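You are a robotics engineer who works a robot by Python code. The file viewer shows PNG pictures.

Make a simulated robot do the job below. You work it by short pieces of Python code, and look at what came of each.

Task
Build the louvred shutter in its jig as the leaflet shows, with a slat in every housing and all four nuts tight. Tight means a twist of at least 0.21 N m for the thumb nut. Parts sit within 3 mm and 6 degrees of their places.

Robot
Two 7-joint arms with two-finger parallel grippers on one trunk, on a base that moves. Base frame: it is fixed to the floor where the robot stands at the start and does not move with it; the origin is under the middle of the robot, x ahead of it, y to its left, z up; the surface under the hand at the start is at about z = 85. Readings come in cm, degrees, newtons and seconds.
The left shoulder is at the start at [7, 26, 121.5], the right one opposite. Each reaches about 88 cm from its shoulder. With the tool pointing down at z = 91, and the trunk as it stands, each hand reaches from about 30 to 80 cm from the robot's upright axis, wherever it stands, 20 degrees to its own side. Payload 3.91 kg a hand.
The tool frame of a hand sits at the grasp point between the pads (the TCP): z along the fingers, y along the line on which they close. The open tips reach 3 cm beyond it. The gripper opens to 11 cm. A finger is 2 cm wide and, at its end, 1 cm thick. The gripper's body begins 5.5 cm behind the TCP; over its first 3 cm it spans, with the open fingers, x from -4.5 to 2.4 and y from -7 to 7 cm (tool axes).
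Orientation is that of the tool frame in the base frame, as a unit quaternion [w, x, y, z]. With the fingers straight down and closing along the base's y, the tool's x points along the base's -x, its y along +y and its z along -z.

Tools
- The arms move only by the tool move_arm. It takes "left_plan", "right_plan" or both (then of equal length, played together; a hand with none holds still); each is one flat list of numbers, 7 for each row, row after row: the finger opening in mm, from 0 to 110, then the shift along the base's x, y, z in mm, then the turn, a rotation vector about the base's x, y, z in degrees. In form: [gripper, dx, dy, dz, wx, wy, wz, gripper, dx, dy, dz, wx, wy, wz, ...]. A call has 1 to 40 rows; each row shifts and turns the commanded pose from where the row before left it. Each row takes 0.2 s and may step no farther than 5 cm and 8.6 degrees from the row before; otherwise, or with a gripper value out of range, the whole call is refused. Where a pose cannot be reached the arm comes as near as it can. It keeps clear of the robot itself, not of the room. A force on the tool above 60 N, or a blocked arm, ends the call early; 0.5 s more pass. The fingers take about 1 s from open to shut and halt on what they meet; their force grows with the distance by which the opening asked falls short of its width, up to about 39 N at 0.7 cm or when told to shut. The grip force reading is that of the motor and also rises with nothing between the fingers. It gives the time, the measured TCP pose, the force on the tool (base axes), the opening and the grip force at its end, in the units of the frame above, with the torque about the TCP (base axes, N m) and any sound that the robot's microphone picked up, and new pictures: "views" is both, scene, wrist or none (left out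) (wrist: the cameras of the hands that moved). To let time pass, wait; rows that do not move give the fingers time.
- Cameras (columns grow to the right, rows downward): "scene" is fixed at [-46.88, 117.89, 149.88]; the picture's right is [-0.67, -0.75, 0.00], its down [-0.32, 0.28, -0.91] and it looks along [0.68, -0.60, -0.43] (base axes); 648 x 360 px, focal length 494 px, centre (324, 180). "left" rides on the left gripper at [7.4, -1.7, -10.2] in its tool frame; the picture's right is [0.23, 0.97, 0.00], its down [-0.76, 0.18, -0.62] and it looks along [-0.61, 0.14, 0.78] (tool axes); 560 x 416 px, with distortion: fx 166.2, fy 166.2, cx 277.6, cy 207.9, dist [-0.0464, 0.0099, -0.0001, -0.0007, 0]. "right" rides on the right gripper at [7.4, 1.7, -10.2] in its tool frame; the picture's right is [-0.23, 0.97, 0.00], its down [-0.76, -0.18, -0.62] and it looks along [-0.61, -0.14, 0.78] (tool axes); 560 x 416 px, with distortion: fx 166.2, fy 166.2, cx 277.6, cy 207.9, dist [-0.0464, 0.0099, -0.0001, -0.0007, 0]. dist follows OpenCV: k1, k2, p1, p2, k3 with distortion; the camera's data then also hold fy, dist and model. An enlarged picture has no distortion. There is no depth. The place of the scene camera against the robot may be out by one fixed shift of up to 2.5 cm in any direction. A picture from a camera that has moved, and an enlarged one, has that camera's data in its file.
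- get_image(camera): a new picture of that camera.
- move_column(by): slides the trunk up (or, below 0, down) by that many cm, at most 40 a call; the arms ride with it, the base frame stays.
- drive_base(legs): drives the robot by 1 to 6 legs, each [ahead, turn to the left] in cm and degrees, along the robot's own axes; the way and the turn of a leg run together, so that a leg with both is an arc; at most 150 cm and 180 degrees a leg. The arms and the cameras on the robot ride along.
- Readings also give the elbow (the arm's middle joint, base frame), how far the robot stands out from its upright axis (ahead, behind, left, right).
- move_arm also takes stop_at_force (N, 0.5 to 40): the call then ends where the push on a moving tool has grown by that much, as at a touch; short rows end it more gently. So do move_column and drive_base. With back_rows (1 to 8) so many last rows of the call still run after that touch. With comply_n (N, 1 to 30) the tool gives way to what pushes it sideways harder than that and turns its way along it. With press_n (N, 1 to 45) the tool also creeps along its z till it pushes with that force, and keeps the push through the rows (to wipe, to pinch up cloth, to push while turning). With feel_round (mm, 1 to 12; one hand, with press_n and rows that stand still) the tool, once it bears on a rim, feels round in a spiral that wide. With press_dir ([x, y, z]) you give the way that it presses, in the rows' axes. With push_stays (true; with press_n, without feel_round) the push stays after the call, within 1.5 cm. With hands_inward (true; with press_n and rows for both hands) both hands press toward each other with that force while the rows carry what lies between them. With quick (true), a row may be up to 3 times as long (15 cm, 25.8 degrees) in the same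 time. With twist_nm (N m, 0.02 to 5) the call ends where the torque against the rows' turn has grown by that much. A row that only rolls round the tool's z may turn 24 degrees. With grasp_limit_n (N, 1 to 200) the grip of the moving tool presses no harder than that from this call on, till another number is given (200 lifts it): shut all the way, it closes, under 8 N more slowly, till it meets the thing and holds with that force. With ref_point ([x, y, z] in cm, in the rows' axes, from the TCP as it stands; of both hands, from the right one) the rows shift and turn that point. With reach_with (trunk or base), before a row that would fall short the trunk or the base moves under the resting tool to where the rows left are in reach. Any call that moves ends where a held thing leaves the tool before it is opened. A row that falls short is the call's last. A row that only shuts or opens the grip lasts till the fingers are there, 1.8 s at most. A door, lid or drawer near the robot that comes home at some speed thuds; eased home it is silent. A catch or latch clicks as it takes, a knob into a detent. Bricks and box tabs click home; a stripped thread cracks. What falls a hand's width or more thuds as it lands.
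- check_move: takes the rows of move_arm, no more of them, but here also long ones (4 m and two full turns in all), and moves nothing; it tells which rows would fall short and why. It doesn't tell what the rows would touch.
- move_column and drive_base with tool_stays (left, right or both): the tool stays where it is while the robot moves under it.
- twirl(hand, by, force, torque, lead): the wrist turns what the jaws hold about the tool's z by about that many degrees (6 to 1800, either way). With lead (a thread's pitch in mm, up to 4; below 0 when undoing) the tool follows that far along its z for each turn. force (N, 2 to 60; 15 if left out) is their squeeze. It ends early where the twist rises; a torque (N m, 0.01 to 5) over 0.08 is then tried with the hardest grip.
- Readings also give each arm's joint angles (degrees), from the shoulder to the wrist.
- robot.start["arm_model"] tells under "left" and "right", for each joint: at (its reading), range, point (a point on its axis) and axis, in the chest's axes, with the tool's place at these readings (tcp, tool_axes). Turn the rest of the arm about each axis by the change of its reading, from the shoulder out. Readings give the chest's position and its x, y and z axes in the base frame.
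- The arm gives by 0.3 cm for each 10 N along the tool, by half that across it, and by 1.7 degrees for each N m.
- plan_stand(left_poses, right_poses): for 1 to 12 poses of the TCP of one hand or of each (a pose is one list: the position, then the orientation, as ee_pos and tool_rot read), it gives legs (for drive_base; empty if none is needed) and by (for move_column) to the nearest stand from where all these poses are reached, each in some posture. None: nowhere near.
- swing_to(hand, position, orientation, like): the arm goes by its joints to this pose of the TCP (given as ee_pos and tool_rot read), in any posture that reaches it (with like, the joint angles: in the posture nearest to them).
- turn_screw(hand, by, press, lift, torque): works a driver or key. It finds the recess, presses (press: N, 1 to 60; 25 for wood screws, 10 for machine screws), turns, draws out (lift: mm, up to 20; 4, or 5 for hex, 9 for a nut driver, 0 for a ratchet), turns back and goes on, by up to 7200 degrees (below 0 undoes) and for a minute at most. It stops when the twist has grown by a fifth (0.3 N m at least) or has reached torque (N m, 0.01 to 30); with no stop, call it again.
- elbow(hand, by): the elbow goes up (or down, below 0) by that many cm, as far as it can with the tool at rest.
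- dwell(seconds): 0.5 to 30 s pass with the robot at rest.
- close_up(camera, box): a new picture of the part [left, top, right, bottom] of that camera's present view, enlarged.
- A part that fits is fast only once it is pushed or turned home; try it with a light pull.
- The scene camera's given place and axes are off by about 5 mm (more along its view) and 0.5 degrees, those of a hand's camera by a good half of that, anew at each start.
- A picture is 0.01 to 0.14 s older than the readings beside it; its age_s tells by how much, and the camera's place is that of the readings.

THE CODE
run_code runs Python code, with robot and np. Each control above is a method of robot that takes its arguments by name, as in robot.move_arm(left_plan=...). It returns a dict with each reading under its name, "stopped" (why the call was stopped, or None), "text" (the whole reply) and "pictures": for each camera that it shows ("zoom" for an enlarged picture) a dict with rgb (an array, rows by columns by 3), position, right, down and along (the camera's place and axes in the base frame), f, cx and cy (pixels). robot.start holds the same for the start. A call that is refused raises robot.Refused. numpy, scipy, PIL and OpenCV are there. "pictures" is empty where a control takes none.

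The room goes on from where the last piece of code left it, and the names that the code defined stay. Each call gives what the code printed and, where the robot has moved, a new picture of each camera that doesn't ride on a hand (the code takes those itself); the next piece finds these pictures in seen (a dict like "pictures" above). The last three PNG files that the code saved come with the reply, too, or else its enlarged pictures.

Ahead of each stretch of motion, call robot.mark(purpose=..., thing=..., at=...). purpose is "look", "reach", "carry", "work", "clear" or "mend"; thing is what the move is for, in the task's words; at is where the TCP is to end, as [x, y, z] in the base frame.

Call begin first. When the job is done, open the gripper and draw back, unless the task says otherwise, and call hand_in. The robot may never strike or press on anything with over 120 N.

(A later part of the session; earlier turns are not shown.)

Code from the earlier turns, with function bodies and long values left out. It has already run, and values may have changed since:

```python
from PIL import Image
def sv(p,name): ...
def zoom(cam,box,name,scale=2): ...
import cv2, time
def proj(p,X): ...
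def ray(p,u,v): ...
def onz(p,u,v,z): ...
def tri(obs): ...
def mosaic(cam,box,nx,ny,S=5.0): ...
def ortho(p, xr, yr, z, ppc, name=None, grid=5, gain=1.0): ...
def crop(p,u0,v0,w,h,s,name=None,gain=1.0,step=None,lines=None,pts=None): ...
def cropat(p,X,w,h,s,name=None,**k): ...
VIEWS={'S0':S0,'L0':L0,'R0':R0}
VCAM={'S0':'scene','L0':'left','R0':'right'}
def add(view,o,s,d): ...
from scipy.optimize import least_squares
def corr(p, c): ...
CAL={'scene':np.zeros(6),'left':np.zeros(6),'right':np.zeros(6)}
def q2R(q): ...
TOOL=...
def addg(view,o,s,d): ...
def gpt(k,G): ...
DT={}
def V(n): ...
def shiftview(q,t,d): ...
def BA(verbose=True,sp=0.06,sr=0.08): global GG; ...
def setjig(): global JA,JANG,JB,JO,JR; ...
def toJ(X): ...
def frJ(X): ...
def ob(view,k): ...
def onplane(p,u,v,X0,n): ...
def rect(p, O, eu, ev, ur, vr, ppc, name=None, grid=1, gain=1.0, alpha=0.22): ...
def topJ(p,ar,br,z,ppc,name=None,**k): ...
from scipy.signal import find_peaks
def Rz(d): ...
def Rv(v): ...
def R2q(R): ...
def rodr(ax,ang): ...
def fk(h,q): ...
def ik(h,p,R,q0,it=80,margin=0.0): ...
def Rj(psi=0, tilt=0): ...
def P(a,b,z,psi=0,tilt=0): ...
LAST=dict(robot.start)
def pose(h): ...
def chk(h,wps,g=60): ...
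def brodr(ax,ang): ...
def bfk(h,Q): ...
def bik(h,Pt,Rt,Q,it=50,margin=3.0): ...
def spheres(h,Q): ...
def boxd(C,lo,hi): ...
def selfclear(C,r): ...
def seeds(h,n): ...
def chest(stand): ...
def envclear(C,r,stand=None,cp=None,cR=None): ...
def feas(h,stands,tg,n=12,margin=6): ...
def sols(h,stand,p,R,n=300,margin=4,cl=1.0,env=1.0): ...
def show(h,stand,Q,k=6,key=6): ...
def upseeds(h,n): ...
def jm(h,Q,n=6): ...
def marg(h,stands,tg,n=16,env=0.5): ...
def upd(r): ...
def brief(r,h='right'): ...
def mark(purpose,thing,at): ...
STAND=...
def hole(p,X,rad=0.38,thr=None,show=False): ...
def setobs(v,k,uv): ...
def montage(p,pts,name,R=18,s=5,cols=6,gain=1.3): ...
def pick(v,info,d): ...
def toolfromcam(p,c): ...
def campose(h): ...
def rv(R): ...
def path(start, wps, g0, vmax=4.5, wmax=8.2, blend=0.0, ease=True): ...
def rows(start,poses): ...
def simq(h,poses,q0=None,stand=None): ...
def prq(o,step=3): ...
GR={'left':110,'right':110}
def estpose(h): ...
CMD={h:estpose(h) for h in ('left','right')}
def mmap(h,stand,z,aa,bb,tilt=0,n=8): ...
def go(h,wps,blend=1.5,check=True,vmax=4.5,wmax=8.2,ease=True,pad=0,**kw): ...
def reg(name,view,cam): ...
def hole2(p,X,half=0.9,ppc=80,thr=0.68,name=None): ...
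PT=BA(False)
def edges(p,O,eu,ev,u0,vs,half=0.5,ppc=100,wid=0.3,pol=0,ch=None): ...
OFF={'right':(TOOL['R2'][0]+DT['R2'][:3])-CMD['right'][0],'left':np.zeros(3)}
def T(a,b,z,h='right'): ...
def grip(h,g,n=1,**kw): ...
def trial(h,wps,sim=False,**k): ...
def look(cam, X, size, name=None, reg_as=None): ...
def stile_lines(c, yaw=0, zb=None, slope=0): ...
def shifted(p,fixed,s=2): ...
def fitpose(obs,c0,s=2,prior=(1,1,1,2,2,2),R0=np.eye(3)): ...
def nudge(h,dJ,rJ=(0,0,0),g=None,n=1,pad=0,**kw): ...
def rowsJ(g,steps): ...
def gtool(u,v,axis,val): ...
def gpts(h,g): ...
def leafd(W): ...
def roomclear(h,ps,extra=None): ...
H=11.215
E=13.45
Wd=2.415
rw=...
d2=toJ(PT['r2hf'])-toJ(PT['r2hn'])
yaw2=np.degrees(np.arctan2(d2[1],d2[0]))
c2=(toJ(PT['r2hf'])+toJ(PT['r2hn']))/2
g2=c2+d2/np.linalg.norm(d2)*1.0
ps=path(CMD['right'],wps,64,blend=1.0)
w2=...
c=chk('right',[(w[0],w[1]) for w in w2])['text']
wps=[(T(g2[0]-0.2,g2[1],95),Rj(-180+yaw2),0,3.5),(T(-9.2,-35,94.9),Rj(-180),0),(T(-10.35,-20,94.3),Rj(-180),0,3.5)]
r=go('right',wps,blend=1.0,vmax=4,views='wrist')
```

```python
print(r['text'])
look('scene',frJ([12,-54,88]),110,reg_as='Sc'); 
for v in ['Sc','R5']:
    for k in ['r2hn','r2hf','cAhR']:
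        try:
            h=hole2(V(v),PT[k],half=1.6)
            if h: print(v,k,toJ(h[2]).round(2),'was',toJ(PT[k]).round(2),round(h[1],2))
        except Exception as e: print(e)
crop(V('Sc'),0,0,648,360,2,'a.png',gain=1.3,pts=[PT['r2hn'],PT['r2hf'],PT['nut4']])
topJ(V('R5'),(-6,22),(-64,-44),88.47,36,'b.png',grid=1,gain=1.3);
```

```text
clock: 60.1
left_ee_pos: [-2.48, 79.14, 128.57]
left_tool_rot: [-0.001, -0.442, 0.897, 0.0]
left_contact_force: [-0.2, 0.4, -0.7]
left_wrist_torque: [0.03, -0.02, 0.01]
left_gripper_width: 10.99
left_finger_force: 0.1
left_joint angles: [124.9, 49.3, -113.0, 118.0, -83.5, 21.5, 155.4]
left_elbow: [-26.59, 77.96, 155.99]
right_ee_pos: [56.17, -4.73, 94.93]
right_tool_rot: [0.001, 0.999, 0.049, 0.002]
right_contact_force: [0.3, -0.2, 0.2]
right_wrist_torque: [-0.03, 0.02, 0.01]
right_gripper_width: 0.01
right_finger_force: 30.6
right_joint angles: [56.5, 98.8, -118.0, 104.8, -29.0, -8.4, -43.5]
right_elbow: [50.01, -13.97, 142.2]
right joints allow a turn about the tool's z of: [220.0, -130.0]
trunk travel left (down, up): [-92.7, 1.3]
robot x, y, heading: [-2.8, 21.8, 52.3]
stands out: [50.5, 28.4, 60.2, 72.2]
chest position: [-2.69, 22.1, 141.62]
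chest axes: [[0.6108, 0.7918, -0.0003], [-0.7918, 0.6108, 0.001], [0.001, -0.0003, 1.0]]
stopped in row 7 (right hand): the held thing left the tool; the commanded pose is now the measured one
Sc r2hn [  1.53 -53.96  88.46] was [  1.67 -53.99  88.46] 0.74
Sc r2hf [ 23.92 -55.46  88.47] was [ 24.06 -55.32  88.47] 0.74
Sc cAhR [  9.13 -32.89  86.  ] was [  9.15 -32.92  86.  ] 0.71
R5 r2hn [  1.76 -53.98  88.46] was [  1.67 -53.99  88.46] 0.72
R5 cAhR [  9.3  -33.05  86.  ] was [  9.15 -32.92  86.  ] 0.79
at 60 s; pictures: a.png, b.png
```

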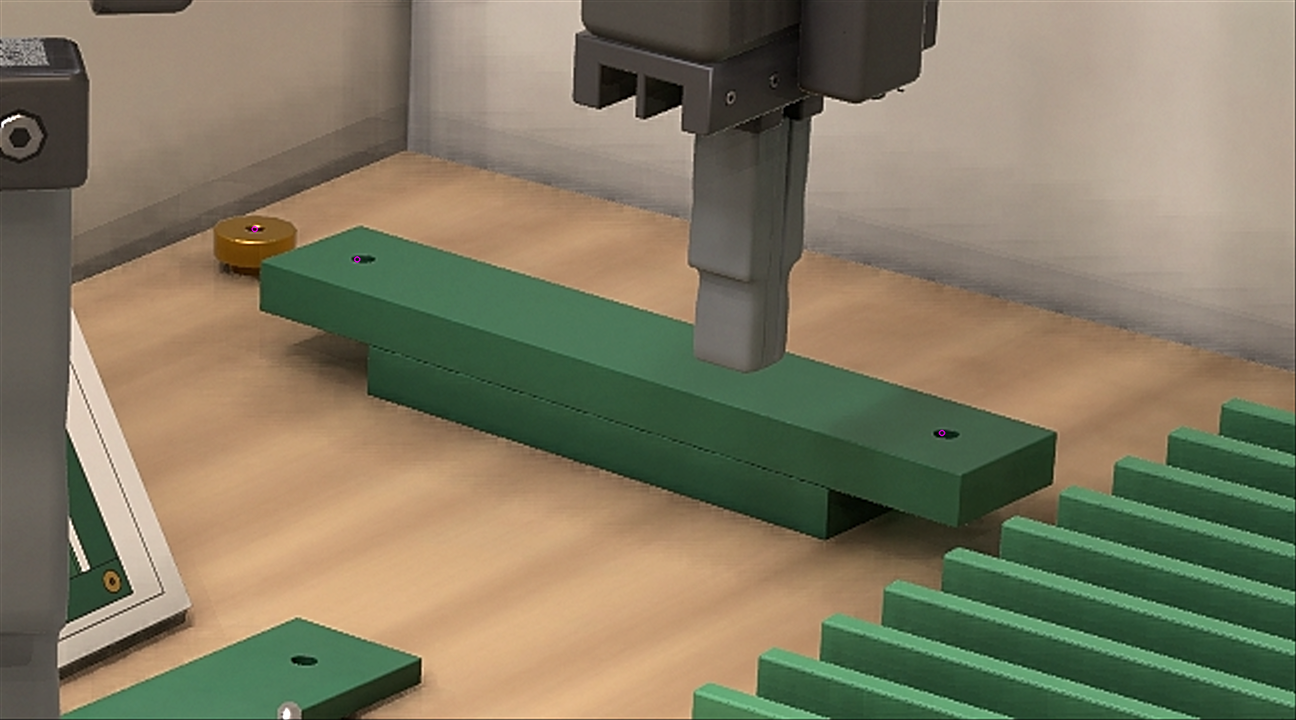

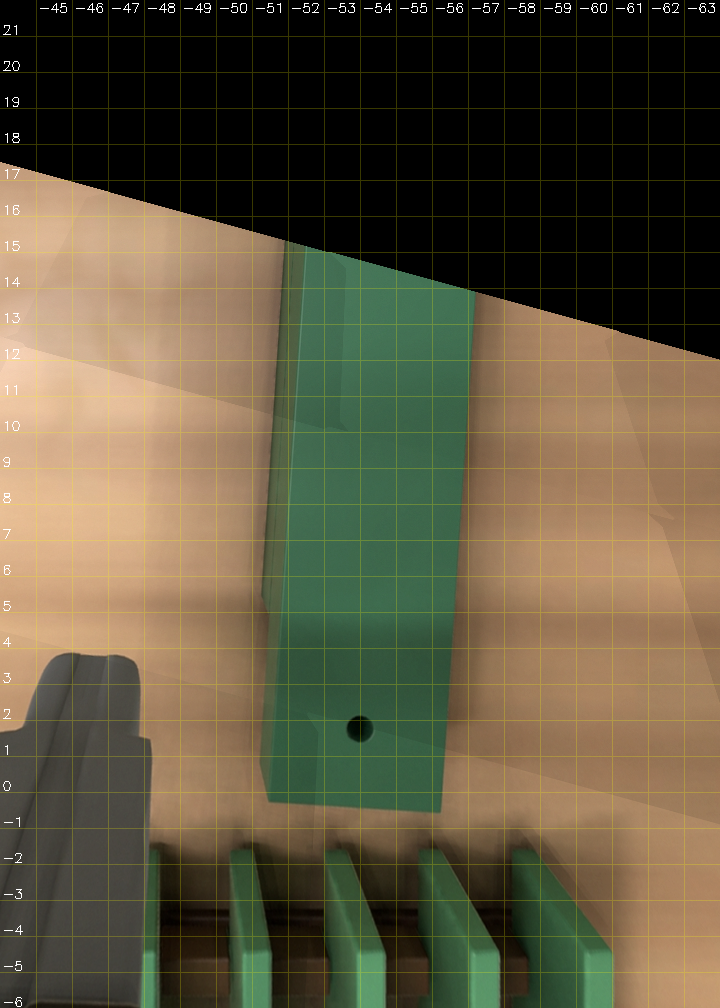

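```python
yaw2=-3.8; c2=np.array([12.73,-54.71,88.46]); g2=c2+np.array([np.cos(np.radians(yaw2)),np.sin(np.radians(yaw2)),0])*0.5
OFF['right']=JR@np.array([-0.05,-0.05,0.05])
mark('mend','second rail',frJ([g2[0],g2[1],88.7]))
GR['right']=40
r=go('right',[(T(g2[0],g2[1],94.5),Rj(-180+yaw2),70,3.0),(T(g2[0],g2[1],88.7),Rj(-180+yaw2),66,2.0)],blend=0.6)
r=grip('right',0,n=2,views='wrist'); sv(r['pictures']['right'],'a.png')
r=go('right',[(T(g2[0],g2[1],91.7),Rj(-180+yaw2),0,1.0)],views='wrist',ease=False); sv(r['pictures']['right'],'b.png')
```

```text
stopped: None | t 62.4 | J [ 13.18 -54.58  88.51] F [-1.2, 0.1, -0.4] T [-0.04, -0.02, 0.01] w 6.65 gf 0.0 q [45.3, 84.1, -122.7, 69.4, -13.3, 16.1, -42.1]
right joints allow a turn about the tool's z of: [220.0, -130.0]
stopped: None | t 63.4 | J [ 13.24 -54.66  88.62] F [-0.1, -0.6, 0.3] T [0.05, -0.07, -0.01] w 4.87 gf 39.0 q [45.5, 84.2, -122.6, 69.5, -13.6, 16.1, -42.2]
stopped: None | t 64.4 | J [ 13.32 -54.58  91.74] F [0.4, -0.5, -1.7] T [0.02, -0.03, -0.02] w 4.87 gf 39.0 q [49.9, 89.3, -119.3, 74.3, -21.3, 14.4, -46.7]
right joints allow a turn about the tool's z of: [210.0, -120.0]
at 64 s; pictures: scene, a.png, b.png
```

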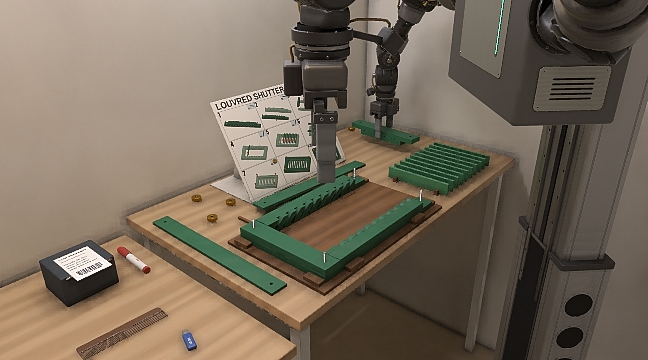

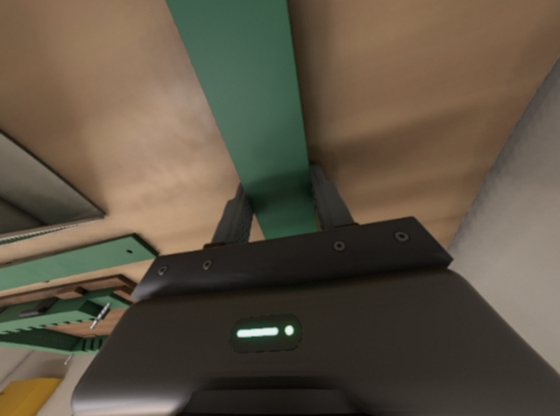

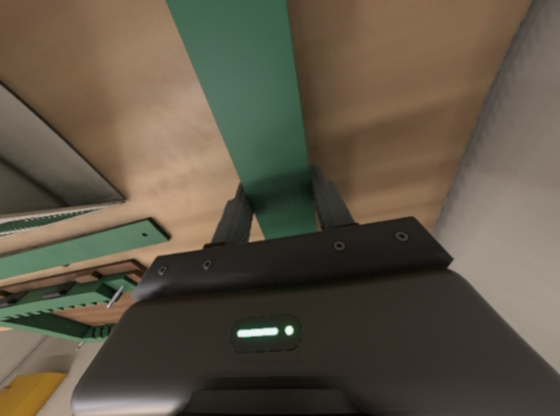

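```python
wps=[(T(g2[0]-1.5,g2[1]+1,94.8),Rj(-180+yaw2),0,3.0),(T(-9.7,-35,94.7),Rj(-180),0),(T(-10.75,-19.95,94.1),Rj(-180),0,3.5)]
mark('carry','second rail',frJ([-10.75,-20,89.6]))
r=go('right',wps,blend=1.0,vmax=4,views='wrist')
if r:
    look('scene',frJ([0,-20,91]),80,reg_as='Sa'); look('scene',frJ([-22.5,-20,91]),80,reg_as='Sb')
    crop(V('Sa'),0,0,648,360,2,'a.png',gain=1.3);crop(V('Sb'),0,0,648,360,2,'b.png',gain=1.3)
    reg('R5',mosaic('right',[0,0,560,260],5,3),'right'); crop(V('R5'),0,0,V('R5')['rgb'].shape[1],V('R5')['rgb'].shape[0],0.45,'c.png',gain=1.3)
```

```text
stopped: None | t 67.7 | J [-10.54 -19.69  94.15] F [0.1, 0.0, -2.2] T [-0.01, -0.05, 0.01] w 4.87 gf 38.9 q [64.1, 55.8, -120.4, 133.7, -57.1, -45.0, 22.8]
right joints allow a turn about the tool's z of: [150.0, -190.0]
at 68 s; pictures: scene, a.png, b.png, c.png
```

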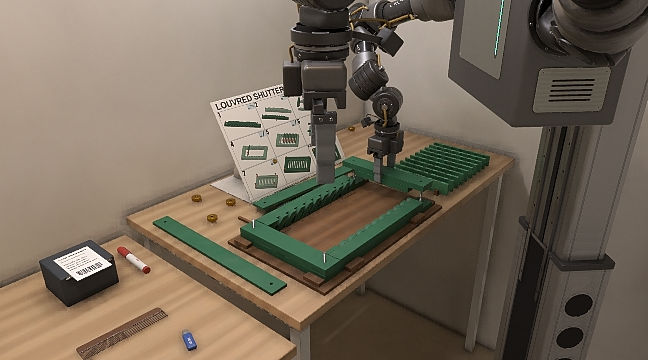

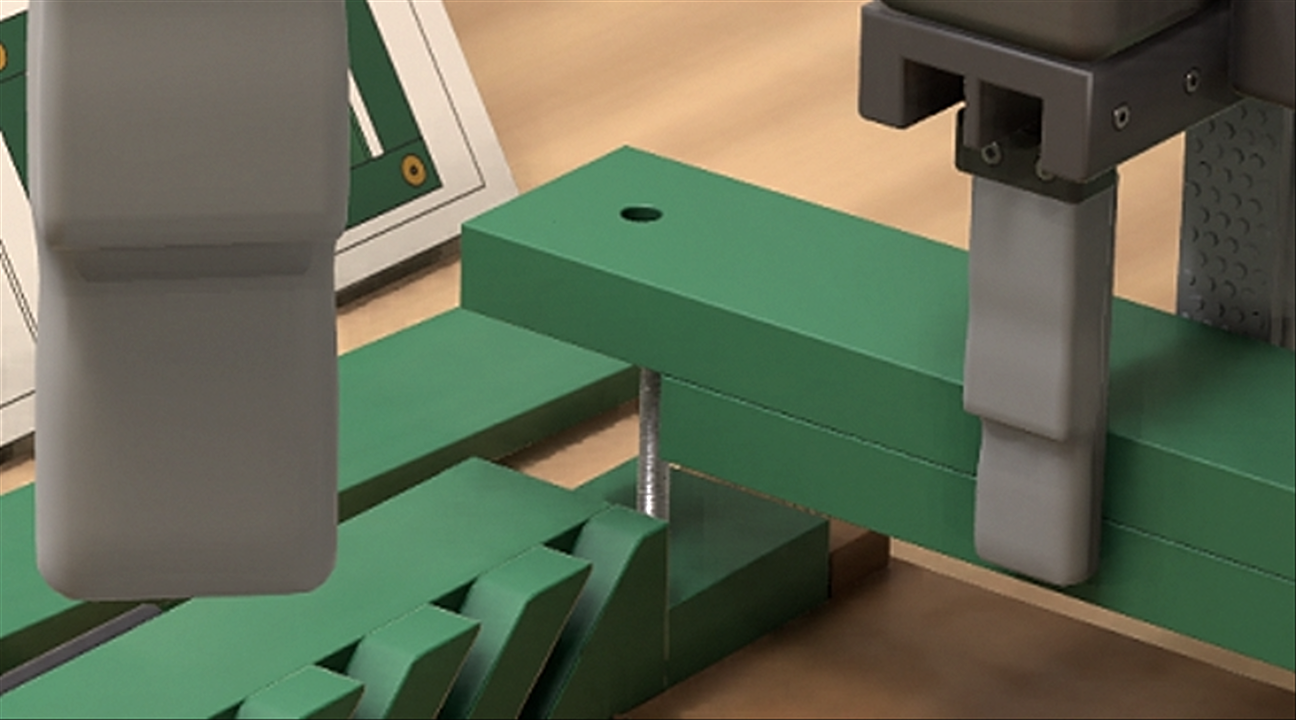

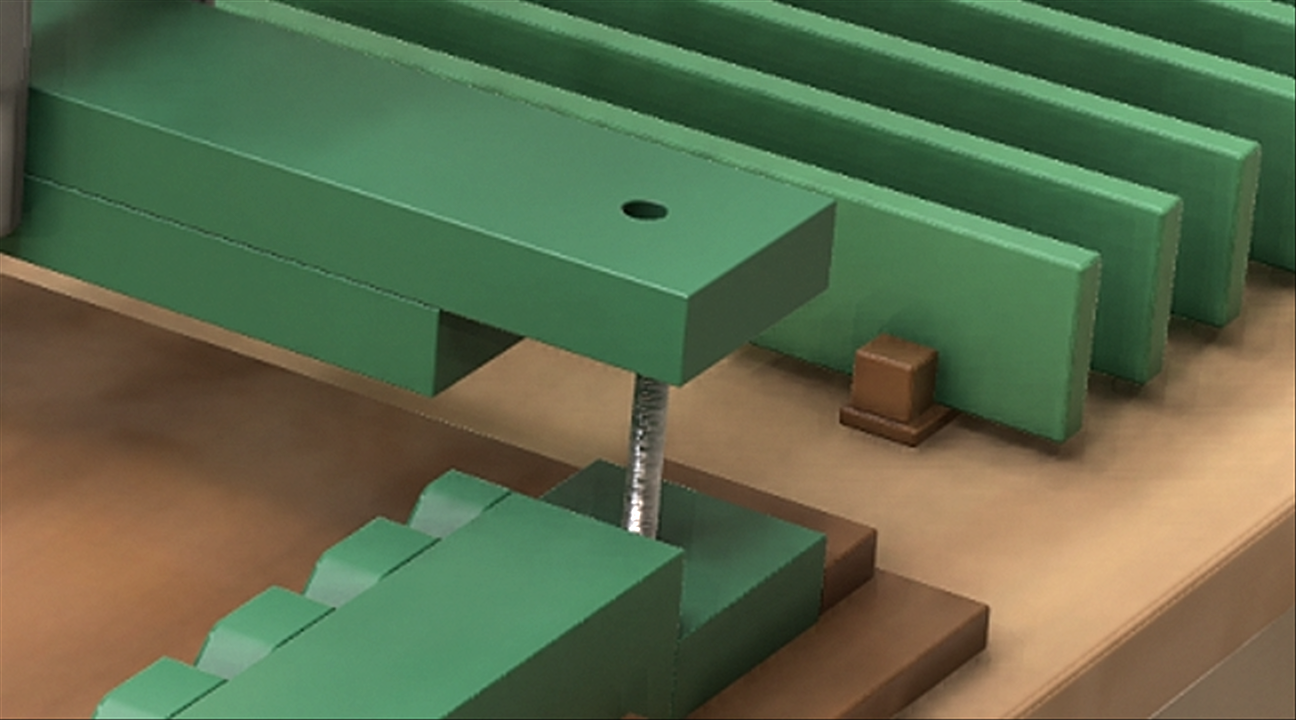

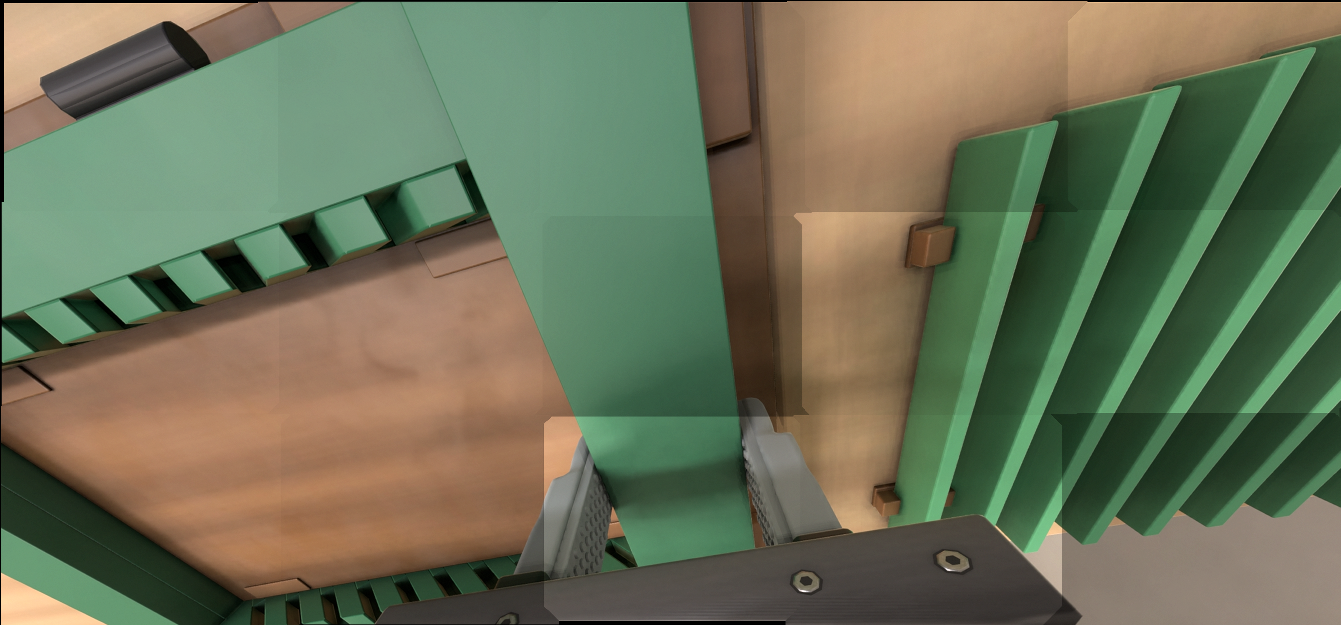

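```python
ZT=89.37
pts={k:PT[k] for k in ['sh2L','sh1R','sh1L']}
for i in (2,3,4,5,6,7,8): pts['T%d'%i]=frJ([-2.25,13.56-3.191*(i-1),ZT])
pts['sh3Rf']=onz(V('S0'),*ob('S0','sh3Rf'),86.17); pts['sh3Lf']=onz(V('S0'),*ob('S0','sh3Lf'),86.17); pts['sh4Lf']=onz(V('S0'),*ob('S0','sh4Lf'),86.17)
for k in ['t1','t2','t3','t8','t9','t10','TLn','TRn','TLf','TRf','sh2L','sh1R']: print(k,toJ(PT[k]).round(2),end='; ')
mi=montage(V('R5'),pts,'a.png',R=30,s=4,cols=5)
topJ(V('R5'),(-19,4),(-28,-8),93.9,45,'b.png',grid=1,gain=1.3);
```

```text
t1 [-2.24 13.57 89.38]; t2 [-2.27 10.37 89.38]; t3 [-2.25  7.18 89.38]; t8 [-2.21 -8.81 89.38]; t9 [ -2.25 -11.99  89.38]; t10 [ -2.25 -15.16  89.38]; TLn [-2.23 17.46 89.37]; TRn [ -2.24 -17.43  89.38]; TLf [ 2.19 17.46 89.37]; TRf [  2.2  -17.41  89.38]; sh2L [ -3.61 -11.    86.14]; sh1R [-3.57 11.03 86.14];
at 68 s; pictures: a.png, b.png
```

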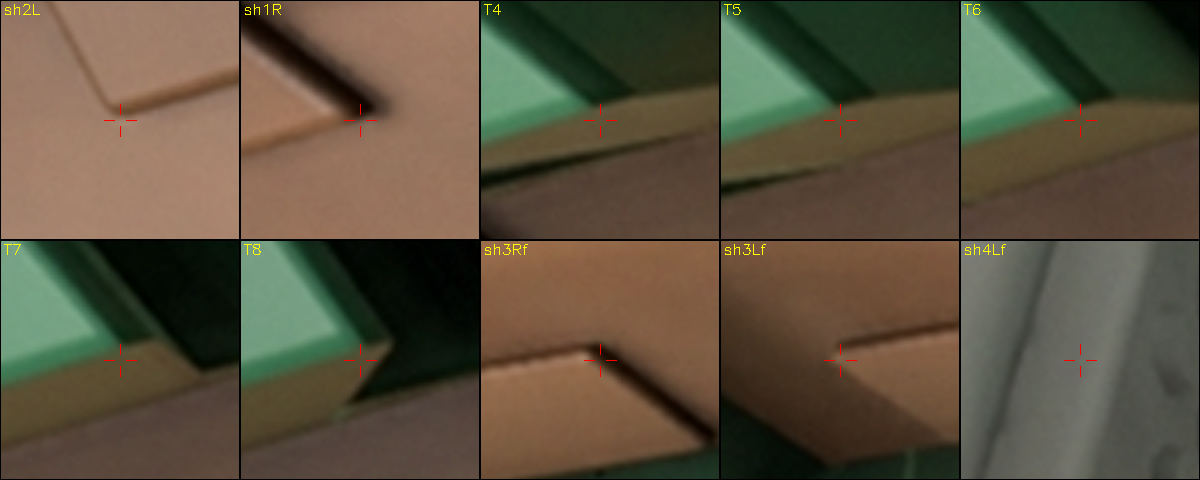

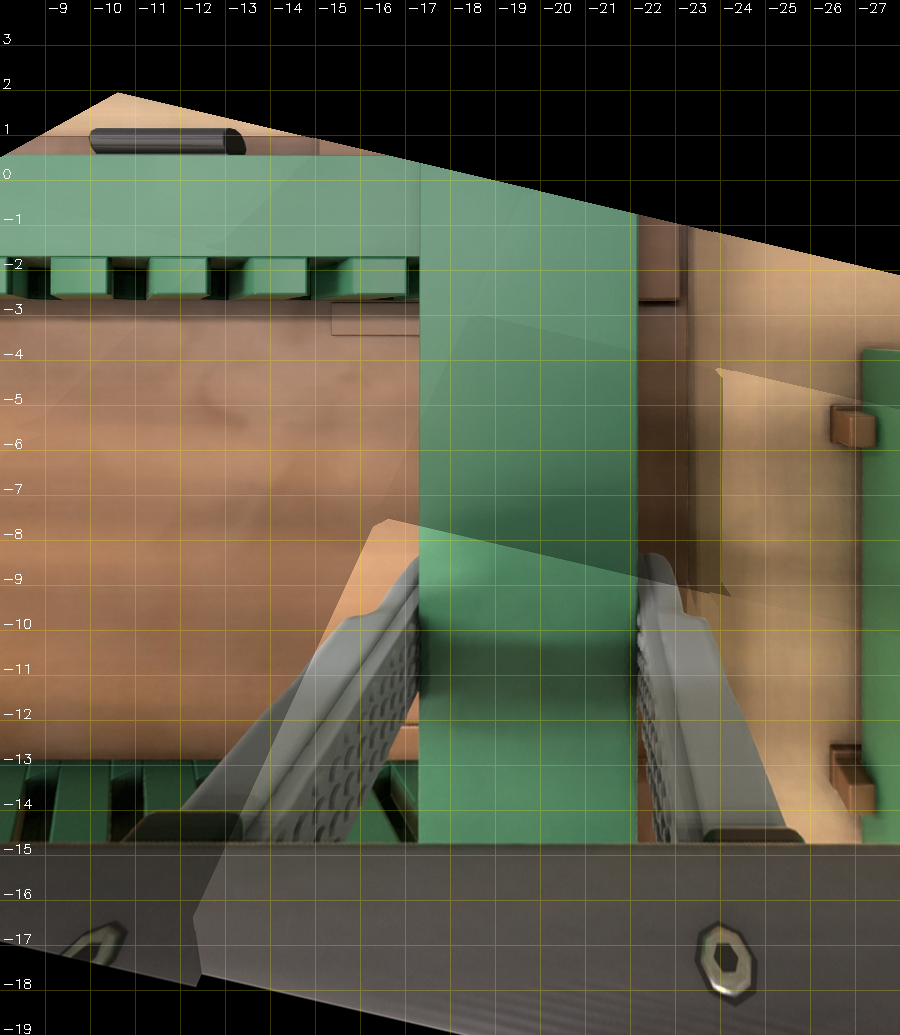

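```python
def pnp(v,info,pts,d,sp=0.1,sr=0.12,sig=1.0):
    q0=corr(VIEWS[v],CAL[VCAM[v]]); d0=DT[v].copy(); obs=[(np.array(pts[k]),info[k][0]+(np.array(xy)-info[k][1])/info[k][2]) for k,xy in d.items()]
    def f(x):
        q=shiftview(q0,TOOL[v][0],x); return np.concatenate([(proj(q,X)[0]-uv)/sig for X,uv in obs]+[(x-d0)/[sp,sp,sp,sr,sr,sr]])
    o=least_squares(f,d0,loss='soft_l1'); DT[v]=o.x; print('pnp shift J',((o.x-d0)[:3]@JR).round(2),'turn',((o.x-d0)[3:]@JR).round(2),'res',o.fun[:-6].round(1).tolist())
def truetool(v): return TOOL[v][0]+DT[v][:3],Rv(DT[v][3:])@TOOL[v][1]
pnp('R5',mi,pts,dict(sh2L=(115,107),sh1R=(342,112),T4=(600,103),T5=(840,103),T6=(1080,103),T7=(122,345),T8=(362,344),sh3Rf=(592,349),sh3Lf=(836,349)))
print('tool',toJ(truetool('R5')[0]).round(2),'cmd',toJ(CMD['right'][0]).round(2))
Sa=shifted(V('Sa0'),[('cAhR',(678,279))]); Sb=shifted(V('Sb0'),[('eRnR',(877,530))])
sFR=toJ(onz(Sa,657/2,341/2,91.49)); sNR=toJ(onz(Sb,654/2,346/2,91.49)); print('studs',sFR.round(2),sNR.round(2))
print('steps far',toJ(onz(Sa,667/2,521/2,ZT)).round(2),toJ(onz(Sa,474/2,457/2,ZT)).round(2),'near',toJ(onz(Sb,684/2,549/2,ZT)).round(2),toJ(onz(Sb,452/2,470/2,ZT)).round(2))
zr=truetool('R5')[0][2]-0.2
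for it in range(2):
    av=np.array([-0.5,-3,-6,-13,-14.3]); eL=edges(V('R5'),frJ([0,0,zr]),JB,JA,-17.3,av,half=0.4); eR=edges(V('R5'),frJ([0,0,zr]),JB,JA,-22.15,av[1:],half=0.4); print(zr,eL.round(2),eR.round(2))
    pl=np.polyfit(av[1:],(eL[1:]+eR)/2,1); print('mid',np.polyval(pl,[0,-22.45]).round(2),'width',(eL[1:]-eR).round(2))
    ob_=[(Sa,(H,0,0),(642,213)),(Sa,(E,Wd,0),(462,224)),(Sa,(E,-Wd,0),(626,146)),(Sb,(-H,0,0),(645,209)),(Sb,(-E,Wd,0),(687,297)),(Sb,(-E,-Wd,0),(835,201))]
    def f(x):
        R=Rv([0,x[3],x[4]]); r_=[(proj(p,frJ(x[:3]+R@np.array(m,float)))[0]-np.array(uv)/2)/0.7 for p,m,uv in ob_]
        return np.concatenate(r_+[[((x[:3]+R@[s*H,0,0])[1]-np.polyval(pl,x[0]+s*H))/0.03 for s in (1,-1)]])
    o=least_squares(f,[-11.1,-19.8,zr,0,0]); x=o.x; print(x.round(2),o.fun.round(1)); zr=x[2]
for s in (1,-1): print('hole',(x[:3]+Rv([0,x[3],x[4]])@[s*H,0,-1.65]).round(2))
```

```text
pnp shift J [-0.03 -0.03  0.13] turn [-0.13  0.06  0.05] res [0.4, 0.0, 2.4, -1.3, -0.6, 0.2, -0.2, 0.2, 0.2, 0.2, -0.2, -0.2, -0.2, 0.2, 0.6, 0.2, -0.7, 0.4]
tool [-10.61 -19.75  94.3 ] cmd [-10.7  -19.9   94.05]
  shift [0.5 0.4]
  shift [ 0.  -0.8]
studs [  0.02 -20.    91.49] [-22.56 -19.82  91.49]
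steps far [ -2.1  -17.58  89.37] [  2.27 -17.53  89.37] near [-24.74 -17.39  89.37] [-20.31 -17.39  89.37]
94.10150357844041 [-17.4  -17.37 -17.36 -17.34 -17.34] [-22.15 -22.18 -22.19 -22.18]
mid [-19.76 -19.77] width [4.77 4.83 4.84 4.84]
[-10.96 -19.76  93.95  -0.21  -0.03] [ 0.2  1.2  0.1 -0.8 -0.4 -0.3 -0.9  0.8  0.5 -0.4  0.5 -0.4 -0.2  0.2]
93.94662770679885 [-17.34 -17.31 -17.3  -17.29 -17.29] [-22.16 -22.2  -22.2  -22.2 ]
mid [-19.74 -19.74] width [4.85 4.9  4.91 4.91]
[-10.97 -19.74  93.96  -0.21  -0.04] [ 0.2  1.2  0.  -0.9 -0.4 -0.3 -0.9  0.8  0.5 -0.4  0.5 -0.4 -0.3  0.2]
hole [  0.25 -19.75  92.35]
hole [-22.18 -19.74  92.27]
at 68 s; pictures: none, as the robot has not moved
```

```python
rw=rowsJ(0,[((-0.30,-0.21,-0.1),(0,0.15,-0.13)),((0,0,-0.25),(0,0,0)),((0,0,-0.3),(0,0,0)),((0,0,-0.3),(0,0,0))]+[((0,0,-0.45),(0,0,0))]*7+[((0,0,-0.25),(0,0,0))]*4)
r=upd(robot.move_arm(right_plan=rw,stop_at_force=9)); brief(r)
CMD['right']=estpose('right'); print(toJ(CMD['right'][0]))
look('scene',frJ([0,-20,91]),80,reg_as='Sa'); look('scene',frJ([-22.5,-20,91]),80,reg_as='Sb')
crop(V('Sa'),0,0,648,360,2,'a.png',gain=1.3);crop(V('Sb'),0,0,648,360,2,'b.png',gain=1.3);
```

```text
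stopped: stopped in row 12 (right hand): the force on the tool changed by as much as was asked; the commanded pose now lies on the row's line, as far along as the tool got | t 70.6 | J [-10.93 -19.97  90.54] F [0.9, 0.9, -1.0] T [0.0, -0.03, 0.02] w 4.87 gf 39.1 q [57.5, 55.8, -118.7, 127.5, -49.6, -45.9, 13.6]
[-10.91856187 -19.9825375   90.64712907]
at 71 s; pictures: scene, a.png, b.png
```

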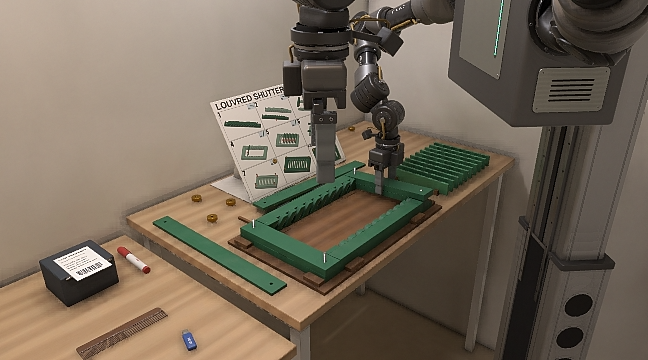

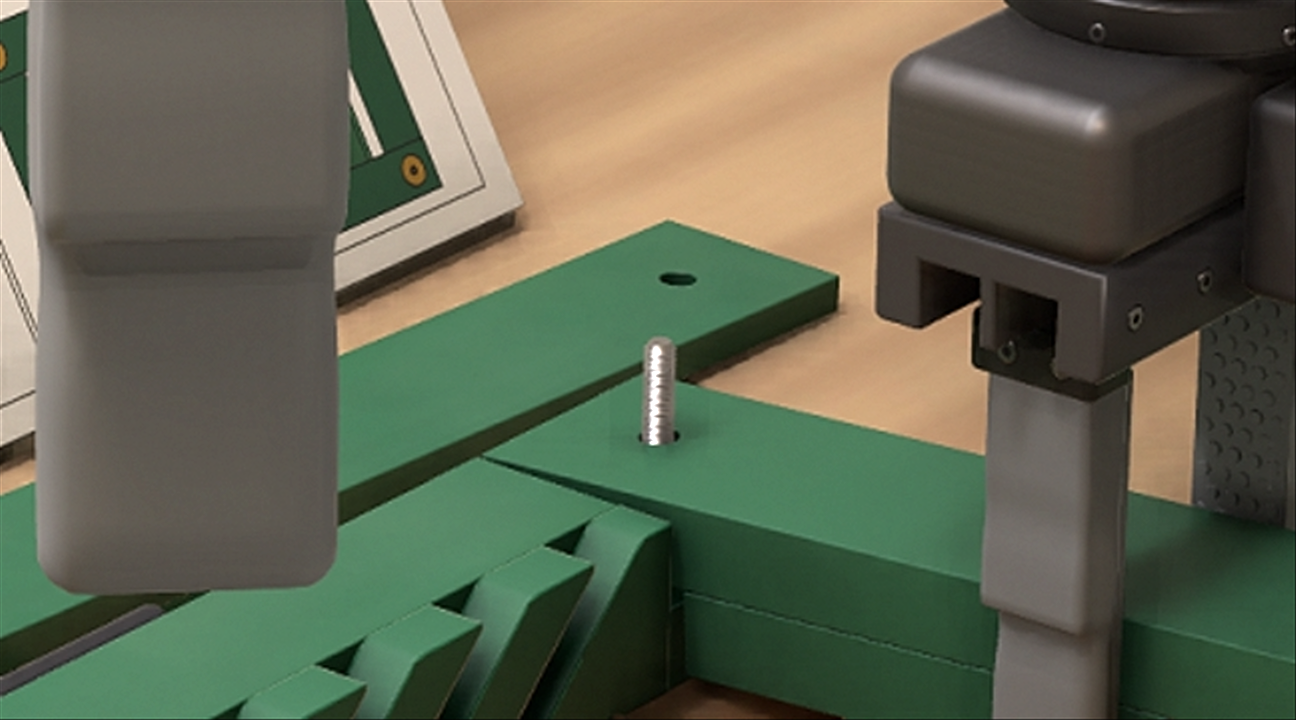

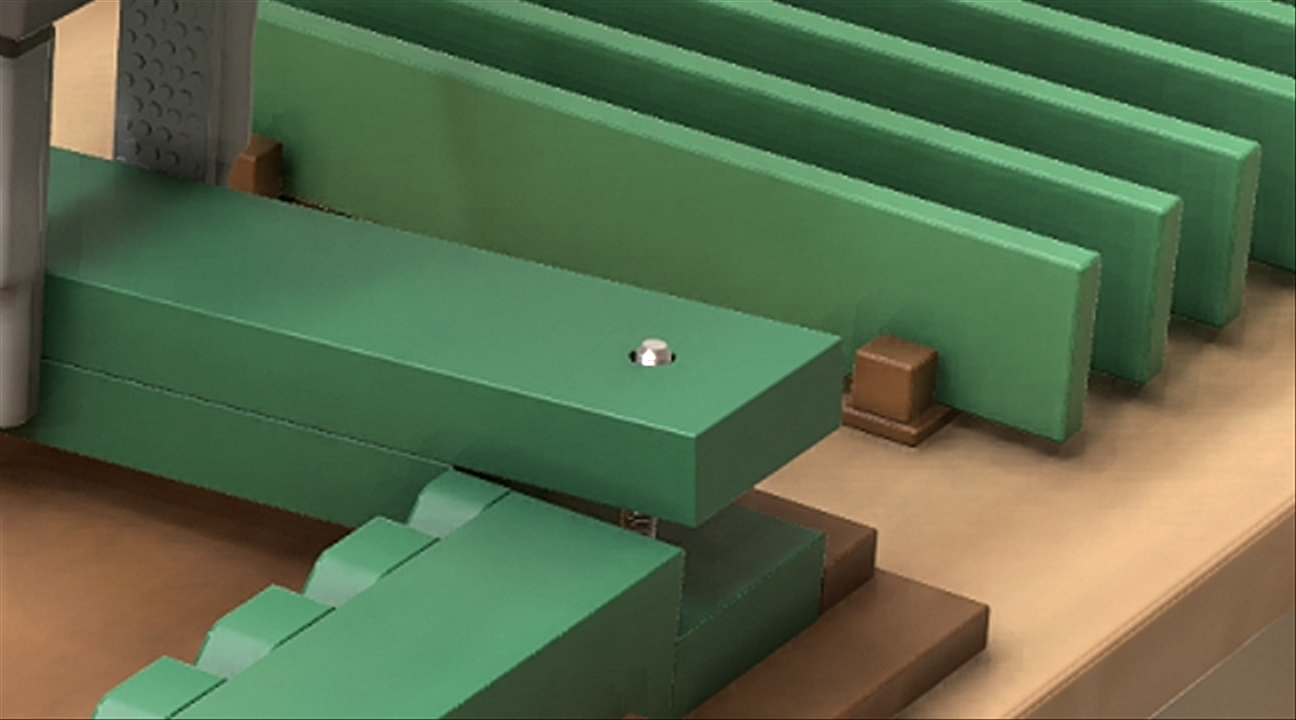

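```python
reg('R6',mosaic('right',[100,0,400,230],3,3),'right')
ob_=[(Sa,(H,0,0),(659,437)),(Sb,(-H,0,0),(652,356)),(Sb,(-E,Wd,0),(696,435)),(Sb,(-E,-Wd,0),(841,337)),(Sb,(-E,Wd,-1.65),(695,526))]
def f(x):
    R=Rv([0,x[3],x[4]]); r_=[(proj(p,frJ(x[:3]+R@np.array(m,float)))[0]-np.array(uv)/2)/0.7 for p,m,uv in ob_]
    return np.concatenate(r_+[[((x[:3]+R@[s*H,0,0])[1]-b_)/0.05 for s,b_ in ((1,-19.97),(-1,-19.92))]])
o=least_squares(f,[-11.2,-19.9,90.4,4,0]); x=o.x; print(x.round(2),o.fun.round(1))
for m in [(H,0,0),(H,0,-1.65),(-H,0,0),(-H,0,-1.65),(-8.9,Wd,-3.3),(-9,Wd,-1.65),(E,0,-1.65)]: print(m,(x[:3]+Rv([0,x[3],x[4]])@np.array(m)).round(2))
topJ(V('R6'),(-19,2),(-25,-12),89.6,50,'b.png',grid=1,gain=1.3);
```

```text
[-11.28 -19.95  90.43   4.15  -0.09] [-0.2  0.1 -0.2 -0.3 -0.1  0.1  1.3 -0.4 -0.8  0.5  0.1 -0.2]
(11.215, 0, 0) [ -0.1  -19.97  89.62]
(11.215, 0, -1.65) [ -0.22 -19.97  87.97]
(-11.215, 0, 0) [-22.47 -19.93  91.24]
(-11.215, 0, -1.65) [-22.59 -19.93  89.6 ]
(-8.9, 2.415, -3.3) [-20.4  -17.52  87.78]
(-9, 2.415, -1.65) [-20.38 -17.52  89.44]
(13.45, 0, -1.65) [  2.01 -19.97  87.81]
at 71 s; pictures: b.png
```

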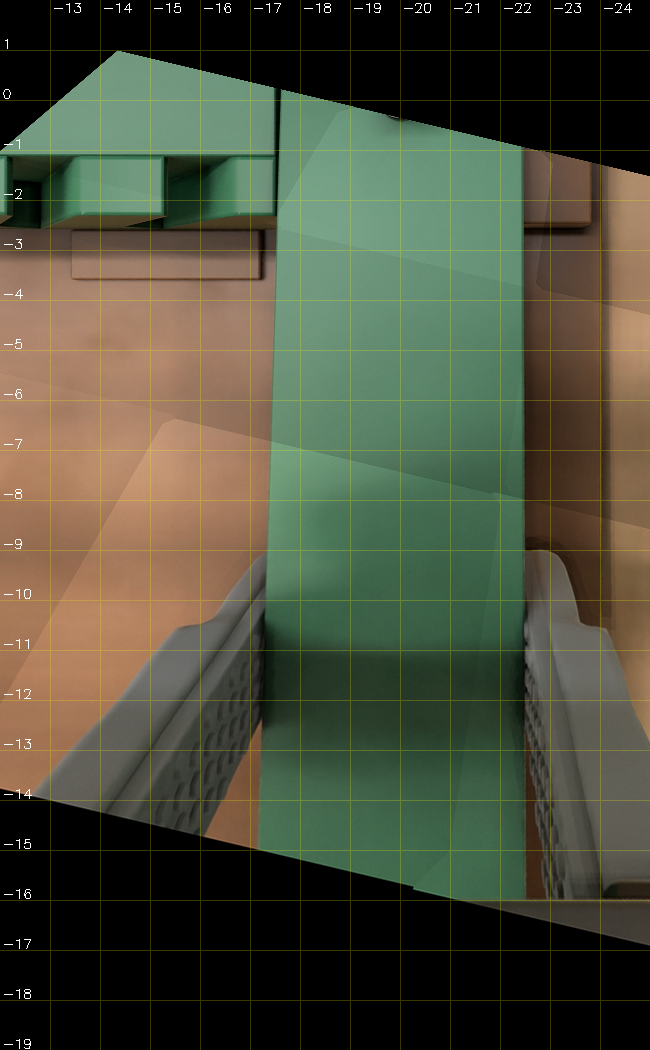

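```python
mark('mend','second rail',frJ([-10.85,-20,89.6]))
rw=rowsJ(0,[((0.02,0,0.25),(0,-1.35,0))]*3+[((0,0,0),(0,0,0)),((0,0,-0.2),(0,0,0))]+[((0,0,-0.4),(0,0,0))]*3+[((0,0,-0.2),(0,0,0))]*4)
r=upd(robot.move_arm(right_plan=rw,stop_at_force=9)); brief(r)
CMD['right']=estpose('right'); print(toJ(CMD['right'][0]))
look('scene',frJ([0,-20,91]),80,reg_as='Sa'); look('scene',frJ([-22.5,-20,91]),80,reg_as='Sb')
crop(V('Sa'),0,0,648,360,2,'a.png',gain=1.3);crop(V('Sb'),0,0,648,360,2,'b.png',gain=1.3);
```

```text
stopped: stopped in row 12 (right hand): the force on the tool changed by as much as was asked; the commanded pose now lies on the row's line, as far along as the tool got | t 73.7 | J [-10.78 -19.98  89.55] F [1.1, 0.1, 0.4] T [0.03, 0.06, -0.01] w 4.87 gf 39.3 q [55.4, 53.4, -119.0, 126.7, -50.4, -52.2, 16.1]
[-10.81393588 -20.07202513  89.61108961]
at 74 s; pictures: scene, a.png, b.png
```

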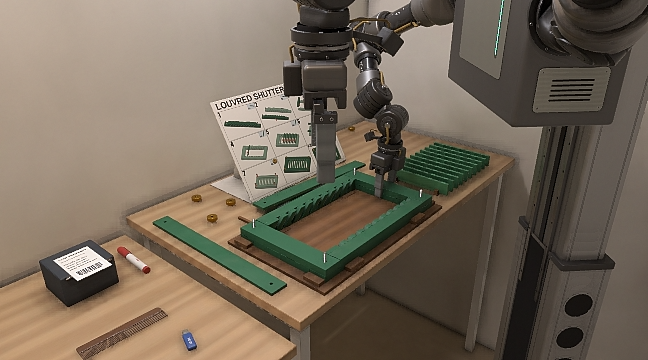

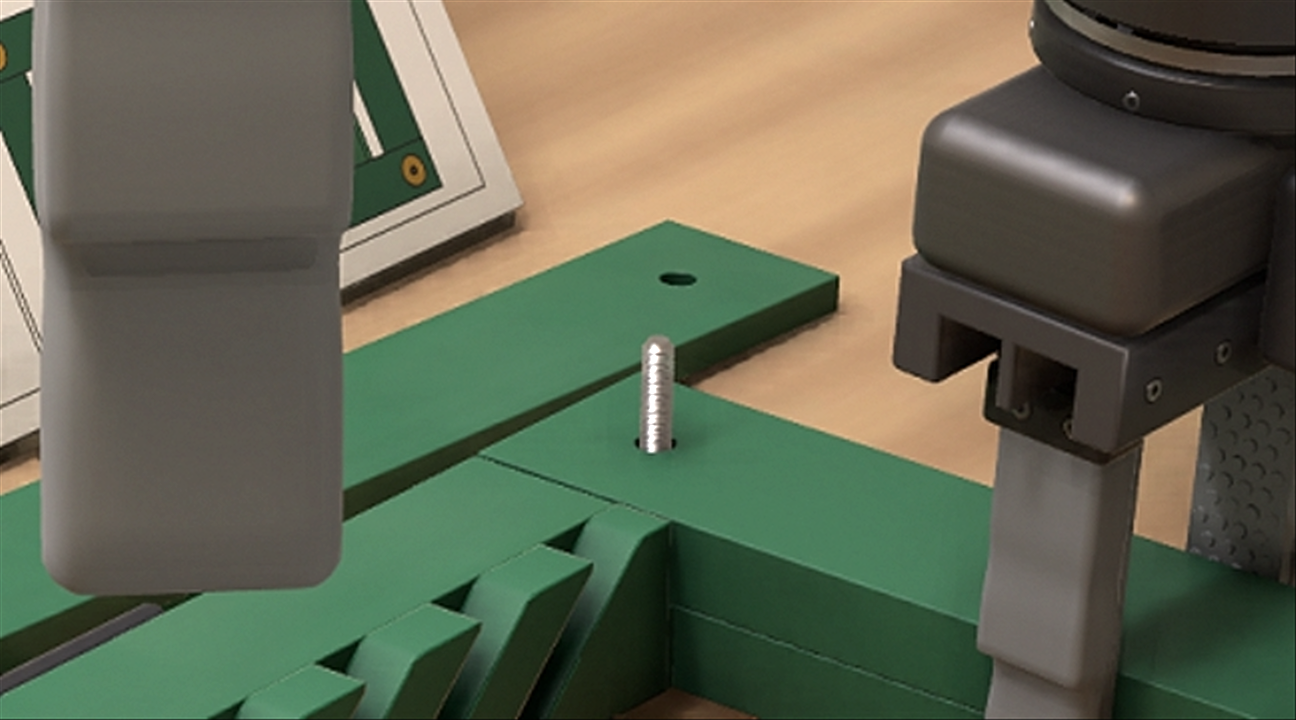

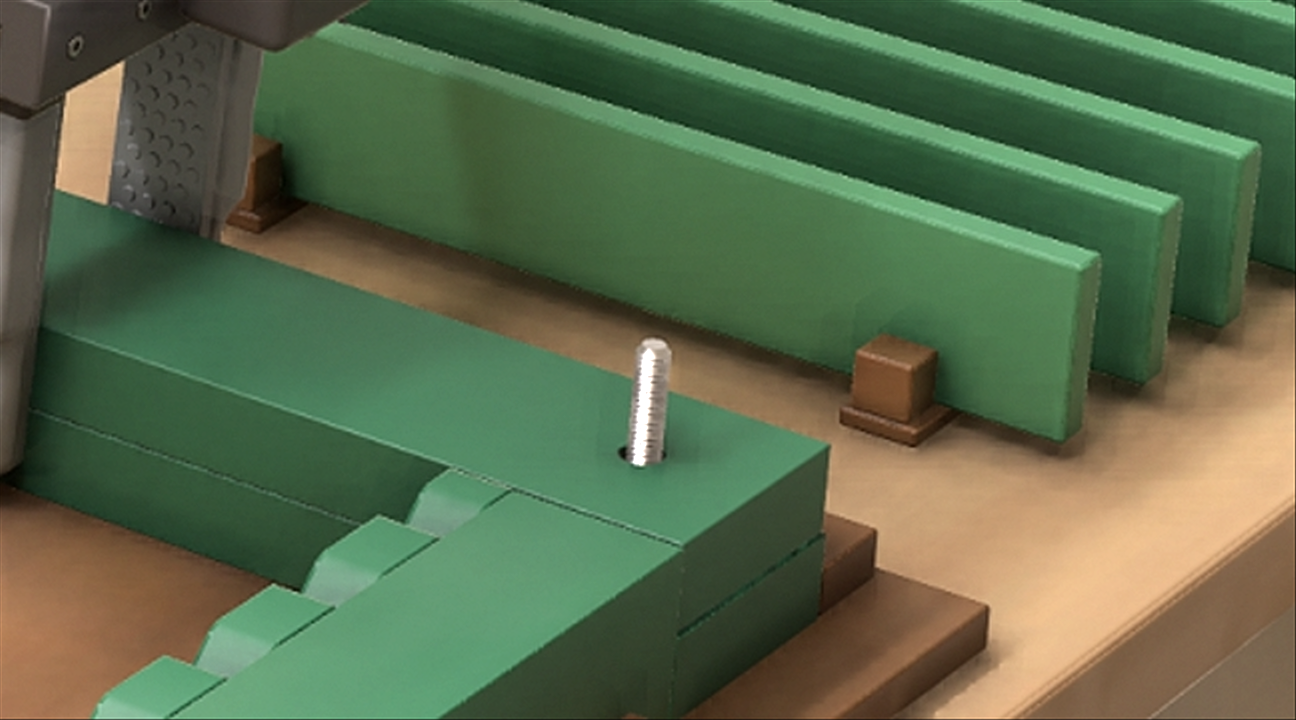

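```python
for i,(u,v) in enumerate([(1088,83),(931,133),(782,181),(636,227),(494,272)]):
    (u2,v2)=[(876,141),(726,126),(570,110),(409,95),(252,78),(90,63)][i+1]
    X,res=tri([(V('R0'),648+u/2.5,915+v/2.5),(V('L0'),u2/1.4,420+v2/1.4)]); print(i+2,toJ(X).round(2),np.round(res,3))
ZS=89.05
im=topJ(V('R0'),(-26,-2),(-62,-30),ZS,100,grid=0); g=im[...,1].astype(float)-im[...,0]
for rr in (slice(400,600),slice(1700,1900)):
    prof=im[rr,:,1].astype(float).mean(0); d=np.gradient(cv2.GaussianBlur(prof[None],(0,0),2)[0])
    print('rise',(-30-find_peaks(d,height=2.5,distance=100)[0]/100).round(2)); print('fall',(-30-find_peaks(-d,height=2.5,distance=100)[0]/100).round(2))
for b in [-32.35,-38.6,-44.8,-51.05,-60.35]:
    c=int((-30-b)*100); pr=im[:,c-10:c+10,1].astype(float).mean(1); gg=g[:,c-10:c+10].mean(1)
    d=np.gradient(cv2.GaussianBlur(gg[None],(0,0),2)[0]); d2=np.gradient(cv2.GaussianBlur(pr[None],(0,0),2)[0])
    print(b,round(-2-d[:500].argmax()/100,2),round(-2-(2000+d2[2000:].argmin())/100,2))
U=np.array([0,-1,1])/np.sqrt(2); NL=np.array([0,-1,-1])/np.sqrt(2); PITCH=3.191; AC=-11.26; DG=1.6
def groove(i,s,a=AC): return np.array([a,15.70-PITCH*(i-1),86.52])+U*(s+6.5-DG)
def slatb(i): return -32.35-3.108*(i-1)
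AS=-14.22
def carry_wps(i,g=0):
    b=slatb(i); h=groove(i,5.0); w=[(T(AS,b,ZS+3-DG+2.2),Rj(-180),g,2.2)]
    w.append((T(AC-0.3,min(b+5,-26.5),94.9),Rj(-180,22 if i<4 else 15),g))
    if h[1]-2.5>-24: w.append((T(AC,h[1]-2.5 if h[1]<-12 else max(h[1]-8,-20),94.8),Rj(-180,45),g))
    w.append((T(*h),Rj(-180,45),g,3.0)); return w
q=None
for i in (1,2,6,10):
    st_=(T(AS,slatb(i),ZS+3-DG),Rj(-180)); wps=carry_wps(i)+[(T(*groove(i,0)),Rj(-180,45),0)]
    ps=path(st_,wps,0,blend=0.8,vmax=4); q0=ik('right',chest(STAND)[1].T@(st_[0]-chest(STAND)[0]),chest(STAND)[1].T@st_[1],LAST['right_joint angles'],it=200,margin=2)[0]
    o=simq('right',ps,q0); print(i,len(ps),'min margin',min(jm('right',x[0],7) for x in o).round(0),'err',max(x[1] for x in o).round(2),'self',min(x[2] for x in o).round(1),'env',min(x[3] for x in o).round(1),o[-1][0].round(0))
    print('  ',chk('right',[(T(-11,-20,93.5),Rj(-180)),(T(AS,slatb(i),93.5),Rj(-180)),st_]+[(w[0],w[1]) for w in wps])['text'])
```

```text
2 [ -4.16 -35.52  89.01] [0.003 0.003]
3 [ -4.16 -38.66  89.  ] [0.001 0.001]
4 [ -4.16 -41.75  89.08] [0.027 0.027]
5 [ -4.16 -44.86  89.04] [0.013 0.013]
6 [ -4.14 -48.    89.02] [0.027 0.027]
rise [-35.16 -38.25 -41.36 -44.47 -47.56 -50.66 -53.76 -56.85 -59.95]
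fall [-32.76 -35.86 -38.95 -42.06 -45.16 -48.27 -51.37 -54.51 -57.62 -60.72]
rise [-32.04 -35.13 -38.25 -41.36 -44.46 -47.56 -50.66 -53.76 -56.86 -59.96]
fall [-32.77 -35.86 -38.95 -42.11 -45.21 -48.31 -51.4  -54.51 -57.61 -60.68]
-32.35 -4.15 -24.29
-38.6 -4.15 -24.32
-44.8 -4.17 -24.31
-51.05 -4.16 -24.31
-60.35 -4.17 -24.32
1 16 min margin 10.0 err 0.01 self 12.0 env 7.4 [  47.   36. -104.  103.    4.  -35.  -26.]
   every row is in reach
2 16 min margin 11.0 err 0.01 self 12.6 env 7.4 [  46.   40. -107.  106.    8.  -35.  -29.]
   every row is in reach
6 15 min margin 15.0 err 0.0 self 14.8 env 7.4 [  39.   54. -113.  116.   23.  -29.  -44.]
   every row is in reach
10 15 min margin 7.0 err 0.0 self 16.2 env 7.4 [  31.   67. -121.  117.   36.  -15.  -53.]
   every row is in reach
at 74 s; pictures: scene
```

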